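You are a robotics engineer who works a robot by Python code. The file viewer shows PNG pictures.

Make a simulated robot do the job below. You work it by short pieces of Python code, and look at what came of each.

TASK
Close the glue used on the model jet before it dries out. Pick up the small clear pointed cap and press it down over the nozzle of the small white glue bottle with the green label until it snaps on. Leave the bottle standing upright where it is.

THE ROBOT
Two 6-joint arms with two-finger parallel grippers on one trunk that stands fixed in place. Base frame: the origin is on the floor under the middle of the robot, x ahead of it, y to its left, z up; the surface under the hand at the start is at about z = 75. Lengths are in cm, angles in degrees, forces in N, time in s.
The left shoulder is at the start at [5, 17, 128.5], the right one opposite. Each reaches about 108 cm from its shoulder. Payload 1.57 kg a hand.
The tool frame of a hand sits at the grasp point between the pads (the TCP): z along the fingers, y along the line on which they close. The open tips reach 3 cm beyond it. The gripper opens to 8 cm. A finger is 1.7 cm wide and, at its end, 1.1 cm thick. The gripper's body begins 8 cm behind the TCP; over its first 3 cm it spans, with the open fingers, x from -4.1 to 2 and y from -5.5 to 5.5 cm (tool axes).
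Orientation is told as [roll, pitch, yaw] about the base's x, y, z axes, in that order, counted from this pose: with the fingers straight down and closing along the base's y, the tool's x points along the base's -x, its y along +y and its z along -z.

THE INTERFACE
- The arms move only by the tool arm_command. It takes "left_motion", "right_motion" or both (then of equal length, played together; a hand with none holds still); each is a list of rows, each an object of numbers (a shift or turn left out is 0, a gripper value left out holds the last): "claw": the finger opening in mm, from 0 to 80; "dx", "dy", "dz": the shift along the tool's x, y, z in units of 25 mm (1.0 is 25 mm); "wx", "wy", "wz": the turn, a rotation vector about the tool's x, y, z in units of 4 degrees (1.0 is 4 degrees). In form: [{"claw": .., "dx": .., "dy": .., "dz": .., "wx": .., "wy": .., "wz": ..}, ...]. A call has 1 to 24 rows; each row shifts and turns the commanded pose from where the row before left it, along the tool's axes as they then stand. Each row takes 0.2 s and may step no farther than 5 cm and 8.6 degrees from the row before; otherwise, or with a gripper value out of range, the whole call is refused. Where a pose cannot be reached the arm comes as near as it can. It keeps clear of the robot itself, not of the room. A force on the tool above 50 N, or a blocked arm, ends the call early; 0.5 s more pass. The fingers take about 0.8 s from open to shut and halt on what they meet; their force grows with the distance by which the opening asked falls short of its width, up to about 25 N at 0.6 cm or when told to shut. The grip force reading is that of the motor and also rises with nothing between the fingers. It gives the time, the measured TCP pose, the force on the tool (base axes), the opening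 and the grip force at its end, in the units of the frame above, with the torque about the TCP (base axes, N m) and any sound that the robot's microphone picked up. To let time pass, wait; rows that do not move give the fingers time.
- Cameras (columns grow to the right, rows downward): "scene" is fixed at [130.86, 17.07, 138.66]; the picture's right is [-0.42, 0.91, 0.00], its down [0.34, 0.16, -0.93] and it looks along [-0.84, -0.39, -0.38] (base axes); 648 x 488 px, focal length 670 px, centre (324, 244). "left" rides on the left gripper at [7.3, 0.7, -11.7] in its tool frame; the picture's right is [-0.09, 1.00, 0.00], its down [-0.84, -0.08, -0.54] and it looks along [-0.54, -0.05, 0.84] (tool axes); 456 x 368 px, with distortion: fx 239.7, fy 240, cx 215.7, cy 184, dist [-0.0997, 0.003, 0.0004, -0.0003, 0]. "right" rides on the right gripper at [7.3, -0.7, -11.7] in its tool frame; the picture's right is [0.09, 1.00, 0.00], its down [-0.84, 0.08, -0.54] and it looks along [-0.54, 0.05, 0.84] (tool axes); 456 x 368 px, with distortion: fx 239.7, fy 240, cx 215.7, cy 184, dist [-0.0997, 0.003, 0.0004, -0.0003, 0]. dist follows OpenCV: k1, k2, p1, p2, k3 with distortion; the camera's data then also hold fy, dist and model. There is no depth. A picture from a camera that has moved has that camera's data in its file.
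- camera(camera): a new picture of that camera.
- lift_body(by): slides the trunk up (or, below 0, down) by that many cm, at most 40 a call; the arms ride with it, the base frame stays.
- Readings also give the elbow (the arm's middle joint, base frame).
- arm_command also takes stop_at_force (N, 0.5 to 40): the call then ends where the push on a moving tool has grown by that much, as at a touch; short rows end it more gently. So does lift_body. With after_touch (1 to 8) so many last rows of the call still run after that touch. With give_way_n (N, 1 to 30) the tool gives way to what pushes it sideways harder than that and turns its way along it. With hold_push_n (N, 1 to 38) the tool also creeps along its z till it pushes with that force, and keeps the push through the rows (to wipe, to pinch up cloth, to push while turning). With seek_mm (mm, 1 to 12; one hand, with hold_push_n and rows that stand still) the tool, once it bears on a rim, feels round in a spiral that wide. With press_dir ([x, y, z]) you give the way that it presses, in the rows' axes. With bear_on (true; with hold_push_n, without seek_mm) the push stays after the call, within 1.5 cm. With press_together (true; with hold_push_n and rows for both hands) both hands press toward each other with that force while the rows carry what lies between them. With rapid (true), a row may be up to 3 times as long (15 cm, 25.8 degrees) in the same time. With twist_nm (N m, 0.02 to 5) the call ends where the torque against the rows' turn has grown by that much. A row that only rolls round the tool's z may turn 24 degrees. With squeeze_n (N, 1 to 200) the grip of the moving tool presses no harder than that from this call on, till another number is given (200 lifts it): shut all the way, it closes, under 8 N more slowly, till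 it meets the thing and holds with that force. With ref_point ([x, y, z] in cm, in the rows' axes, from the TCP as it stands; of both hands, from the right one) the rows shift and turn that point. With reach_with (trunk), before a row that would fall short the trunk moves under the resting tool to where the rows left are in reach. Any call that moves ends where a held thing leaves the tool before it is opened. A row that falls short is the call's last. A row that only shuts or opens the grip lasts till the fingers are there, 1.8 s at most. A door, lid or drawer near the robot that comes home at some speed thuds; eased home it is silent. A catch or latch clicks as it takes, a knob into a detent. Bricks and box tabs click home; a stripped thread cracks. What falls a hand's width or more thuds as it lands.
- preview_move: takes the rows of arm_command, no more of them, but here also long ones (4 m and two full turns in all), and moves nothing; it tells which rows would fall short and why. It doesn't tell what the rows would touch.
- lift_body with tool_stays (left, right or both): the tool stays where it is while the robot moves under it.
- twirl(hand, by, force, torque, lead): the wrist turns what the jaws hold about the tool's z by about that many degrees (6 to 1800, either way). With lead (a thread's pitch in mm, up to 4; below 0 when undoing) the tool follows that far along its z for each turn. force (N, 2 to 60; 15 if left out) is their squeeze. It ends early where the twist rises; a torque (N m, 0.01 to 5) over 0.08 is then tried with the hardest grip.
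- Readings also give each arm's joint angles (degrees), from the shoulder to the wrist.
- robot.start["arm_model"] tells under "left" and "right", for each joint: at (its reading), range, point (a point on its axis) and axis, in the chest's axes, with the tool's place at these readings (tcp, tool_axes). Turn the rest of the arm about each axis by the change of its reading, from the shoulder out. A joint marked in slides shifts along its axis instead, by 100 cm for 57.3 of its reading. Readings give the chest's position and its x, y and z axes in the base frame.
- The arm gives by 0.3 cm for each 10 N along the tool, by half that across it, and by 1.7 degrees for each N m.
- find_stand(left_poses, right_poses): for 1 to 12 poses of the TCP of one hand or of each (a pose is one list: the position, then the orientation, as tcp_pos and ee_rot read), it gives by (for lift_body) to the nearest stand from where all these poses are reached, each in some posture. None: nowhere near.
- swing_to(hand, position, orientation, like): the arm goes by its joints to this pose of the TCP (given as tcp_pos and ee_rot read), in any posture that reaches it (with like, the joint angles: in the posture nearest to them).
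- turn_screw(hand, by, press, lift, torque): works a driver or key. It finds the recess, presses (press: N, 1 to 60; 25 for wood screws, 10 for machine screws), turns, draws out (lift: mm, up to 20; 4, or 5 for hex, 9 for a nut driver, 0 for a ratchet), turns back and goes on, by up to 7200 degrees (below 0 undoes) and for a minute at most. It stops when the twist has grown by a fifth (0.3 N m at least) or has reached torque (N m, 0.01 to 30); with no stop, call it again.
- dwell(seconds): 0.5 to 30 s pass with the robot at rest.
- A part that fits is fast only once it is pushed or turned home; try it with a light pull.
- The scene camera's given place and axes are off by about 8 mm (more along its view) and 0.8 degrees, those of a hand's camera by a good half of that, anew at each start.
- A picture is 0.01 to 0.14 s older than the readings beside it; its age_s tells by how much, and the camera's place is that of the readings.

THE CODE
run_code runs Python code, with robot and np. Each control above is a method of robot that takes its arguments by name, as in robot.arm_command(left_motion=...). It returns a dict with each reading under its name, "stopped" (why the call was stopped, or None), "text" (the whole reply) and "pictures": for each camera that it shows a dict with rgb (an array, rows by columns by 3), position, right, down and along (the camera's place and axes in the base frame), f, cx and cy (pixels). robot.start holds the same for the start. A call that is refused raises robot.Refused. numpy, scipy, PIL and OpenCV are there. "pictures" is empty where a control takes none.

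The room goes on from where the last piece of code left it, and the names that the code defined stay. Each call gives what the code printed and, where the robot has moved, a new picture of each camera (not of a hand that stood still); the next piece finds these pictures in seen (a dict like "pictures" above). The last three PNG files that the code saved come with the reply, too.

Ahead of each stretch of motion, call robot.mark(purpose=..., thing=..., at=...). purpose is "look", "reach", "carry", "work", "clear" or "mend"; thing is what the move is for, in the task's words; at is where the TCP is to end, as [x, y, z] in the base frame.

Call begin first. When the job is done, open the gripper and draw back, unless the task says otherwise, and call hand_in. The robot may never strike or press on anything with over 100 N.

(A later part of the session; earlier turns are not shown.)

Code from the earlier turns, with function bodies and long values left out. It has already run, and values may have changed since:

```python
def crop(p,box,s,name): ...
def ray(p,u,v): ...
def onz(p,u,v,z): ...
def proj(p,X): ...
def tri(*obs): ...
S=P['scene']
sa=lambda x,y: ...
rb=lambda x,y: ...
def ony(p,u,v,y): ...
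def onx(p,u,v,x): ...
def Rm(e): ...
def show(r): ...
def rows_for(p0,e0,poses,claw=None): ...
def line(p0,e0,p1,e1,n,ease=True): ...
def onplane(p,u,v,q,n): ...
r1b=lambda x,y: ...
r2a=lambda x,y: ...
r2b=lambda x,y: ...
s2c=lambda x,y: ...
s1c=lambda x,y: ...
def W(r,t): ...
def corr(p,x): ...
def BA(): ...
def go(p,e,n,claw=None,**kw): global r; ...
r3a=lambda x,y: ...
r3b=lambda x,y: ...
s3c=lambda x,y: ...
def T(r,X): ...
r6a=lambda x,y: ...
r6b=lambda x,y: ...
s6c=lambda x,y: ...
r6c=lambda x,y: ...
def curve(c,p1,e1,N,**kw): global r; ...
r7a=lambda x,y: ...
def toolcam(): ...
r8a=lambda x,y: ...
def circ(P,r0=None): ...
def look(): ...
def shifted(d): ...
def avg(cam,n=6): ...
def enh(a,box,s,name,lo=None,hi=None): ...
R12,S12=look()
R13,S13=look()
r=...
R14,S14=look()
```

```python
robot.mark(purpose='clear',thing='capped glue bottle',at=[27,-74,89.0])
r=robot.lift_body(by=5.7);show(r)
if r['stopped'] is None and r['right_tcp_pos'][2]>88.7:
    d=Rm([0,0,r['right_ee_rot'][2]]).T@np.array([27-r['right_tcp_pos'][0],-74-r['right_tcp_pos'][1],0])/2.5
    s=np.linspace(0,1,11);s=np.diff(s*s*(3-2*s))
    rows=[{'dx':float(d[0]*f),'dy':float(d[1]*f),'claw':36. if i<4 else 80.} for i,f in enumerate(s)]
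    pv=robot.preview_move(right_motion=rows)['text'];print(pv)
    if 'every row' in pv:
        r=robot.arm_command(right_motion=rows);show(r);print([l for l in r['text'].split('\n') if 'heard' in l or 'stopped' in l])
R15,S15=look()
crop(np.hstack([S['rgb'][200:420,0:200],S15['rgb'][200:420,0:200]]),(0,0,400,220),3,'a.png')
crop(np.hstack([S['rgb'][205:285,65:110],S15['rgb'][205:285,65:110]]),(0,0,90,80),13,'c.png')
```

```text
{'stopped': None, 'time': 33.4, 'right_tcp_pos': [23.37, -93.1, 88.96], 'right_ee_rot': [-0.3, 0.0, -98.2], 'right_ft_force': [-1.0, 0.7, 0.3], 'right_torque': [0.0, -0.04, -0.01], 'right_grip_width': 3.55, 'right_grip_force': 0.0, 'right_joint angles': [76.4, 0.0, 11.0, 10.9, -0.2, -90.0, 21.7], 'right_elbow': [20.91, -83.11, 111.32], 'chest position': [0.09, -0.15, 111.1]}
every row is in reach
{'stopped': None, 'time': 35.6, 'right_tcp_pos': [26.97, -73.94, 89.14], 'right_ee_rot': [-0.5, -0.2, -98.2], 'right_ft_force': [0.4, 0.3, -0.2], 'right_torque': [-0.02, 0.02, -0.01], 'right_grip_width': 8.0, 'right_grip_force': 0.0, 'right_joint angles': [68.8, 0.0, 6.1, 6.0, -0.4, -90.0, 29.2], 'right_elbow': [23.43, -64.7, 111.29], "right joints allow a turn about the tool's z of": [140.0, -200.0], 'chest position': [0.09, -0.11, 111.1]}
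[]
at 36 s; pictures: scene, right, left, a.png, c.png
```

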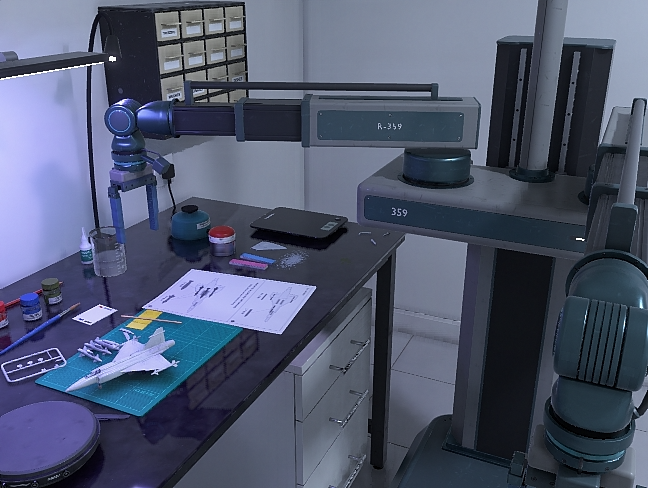

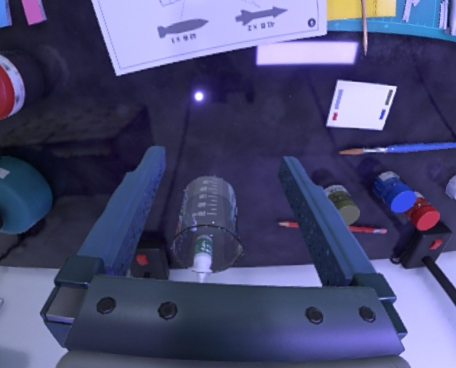

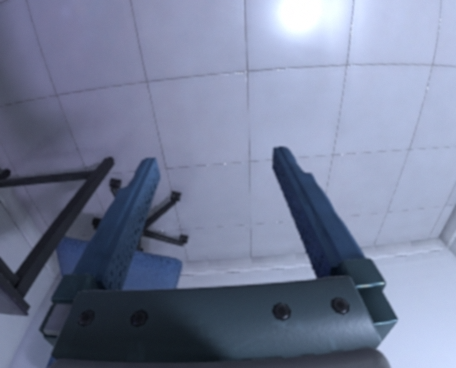

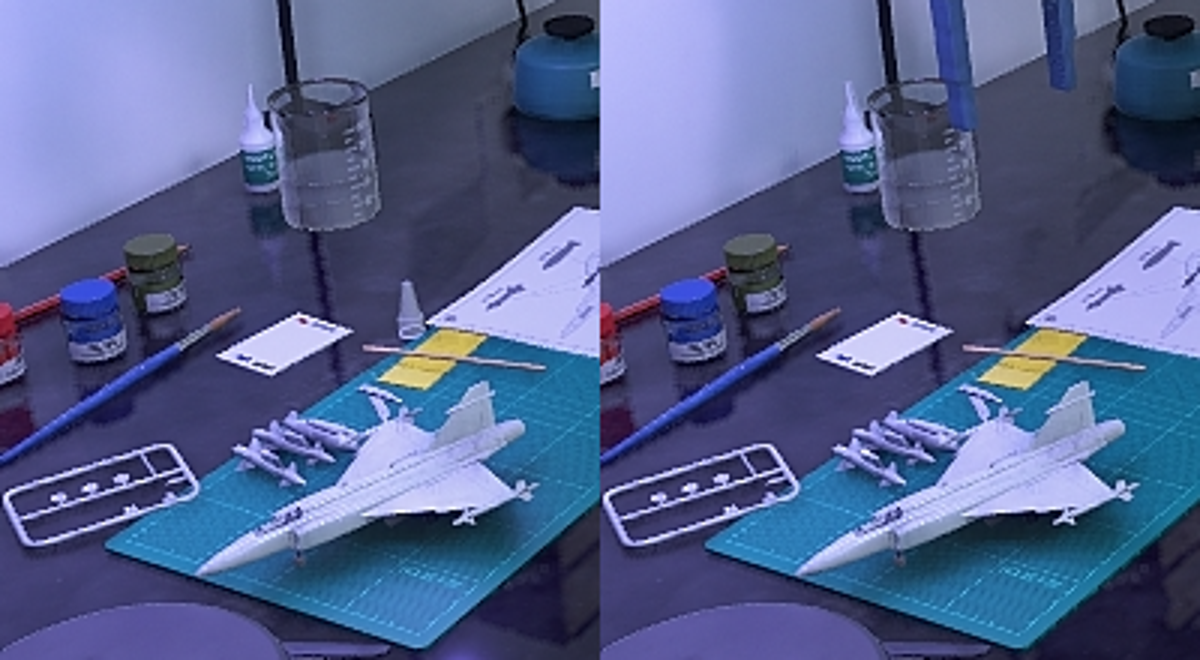

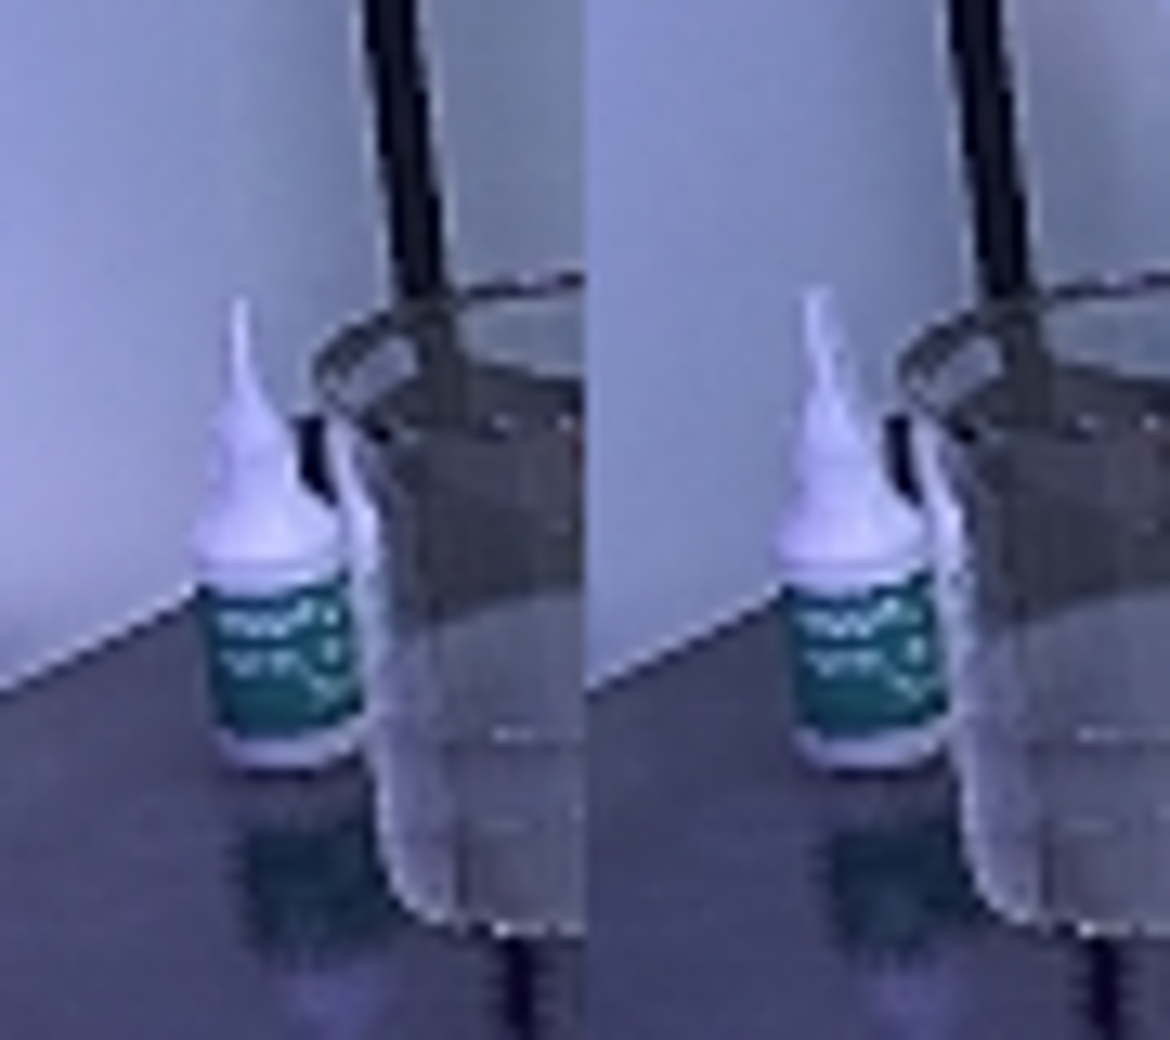

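Request:
hand_in()

```text
Handed in.
```

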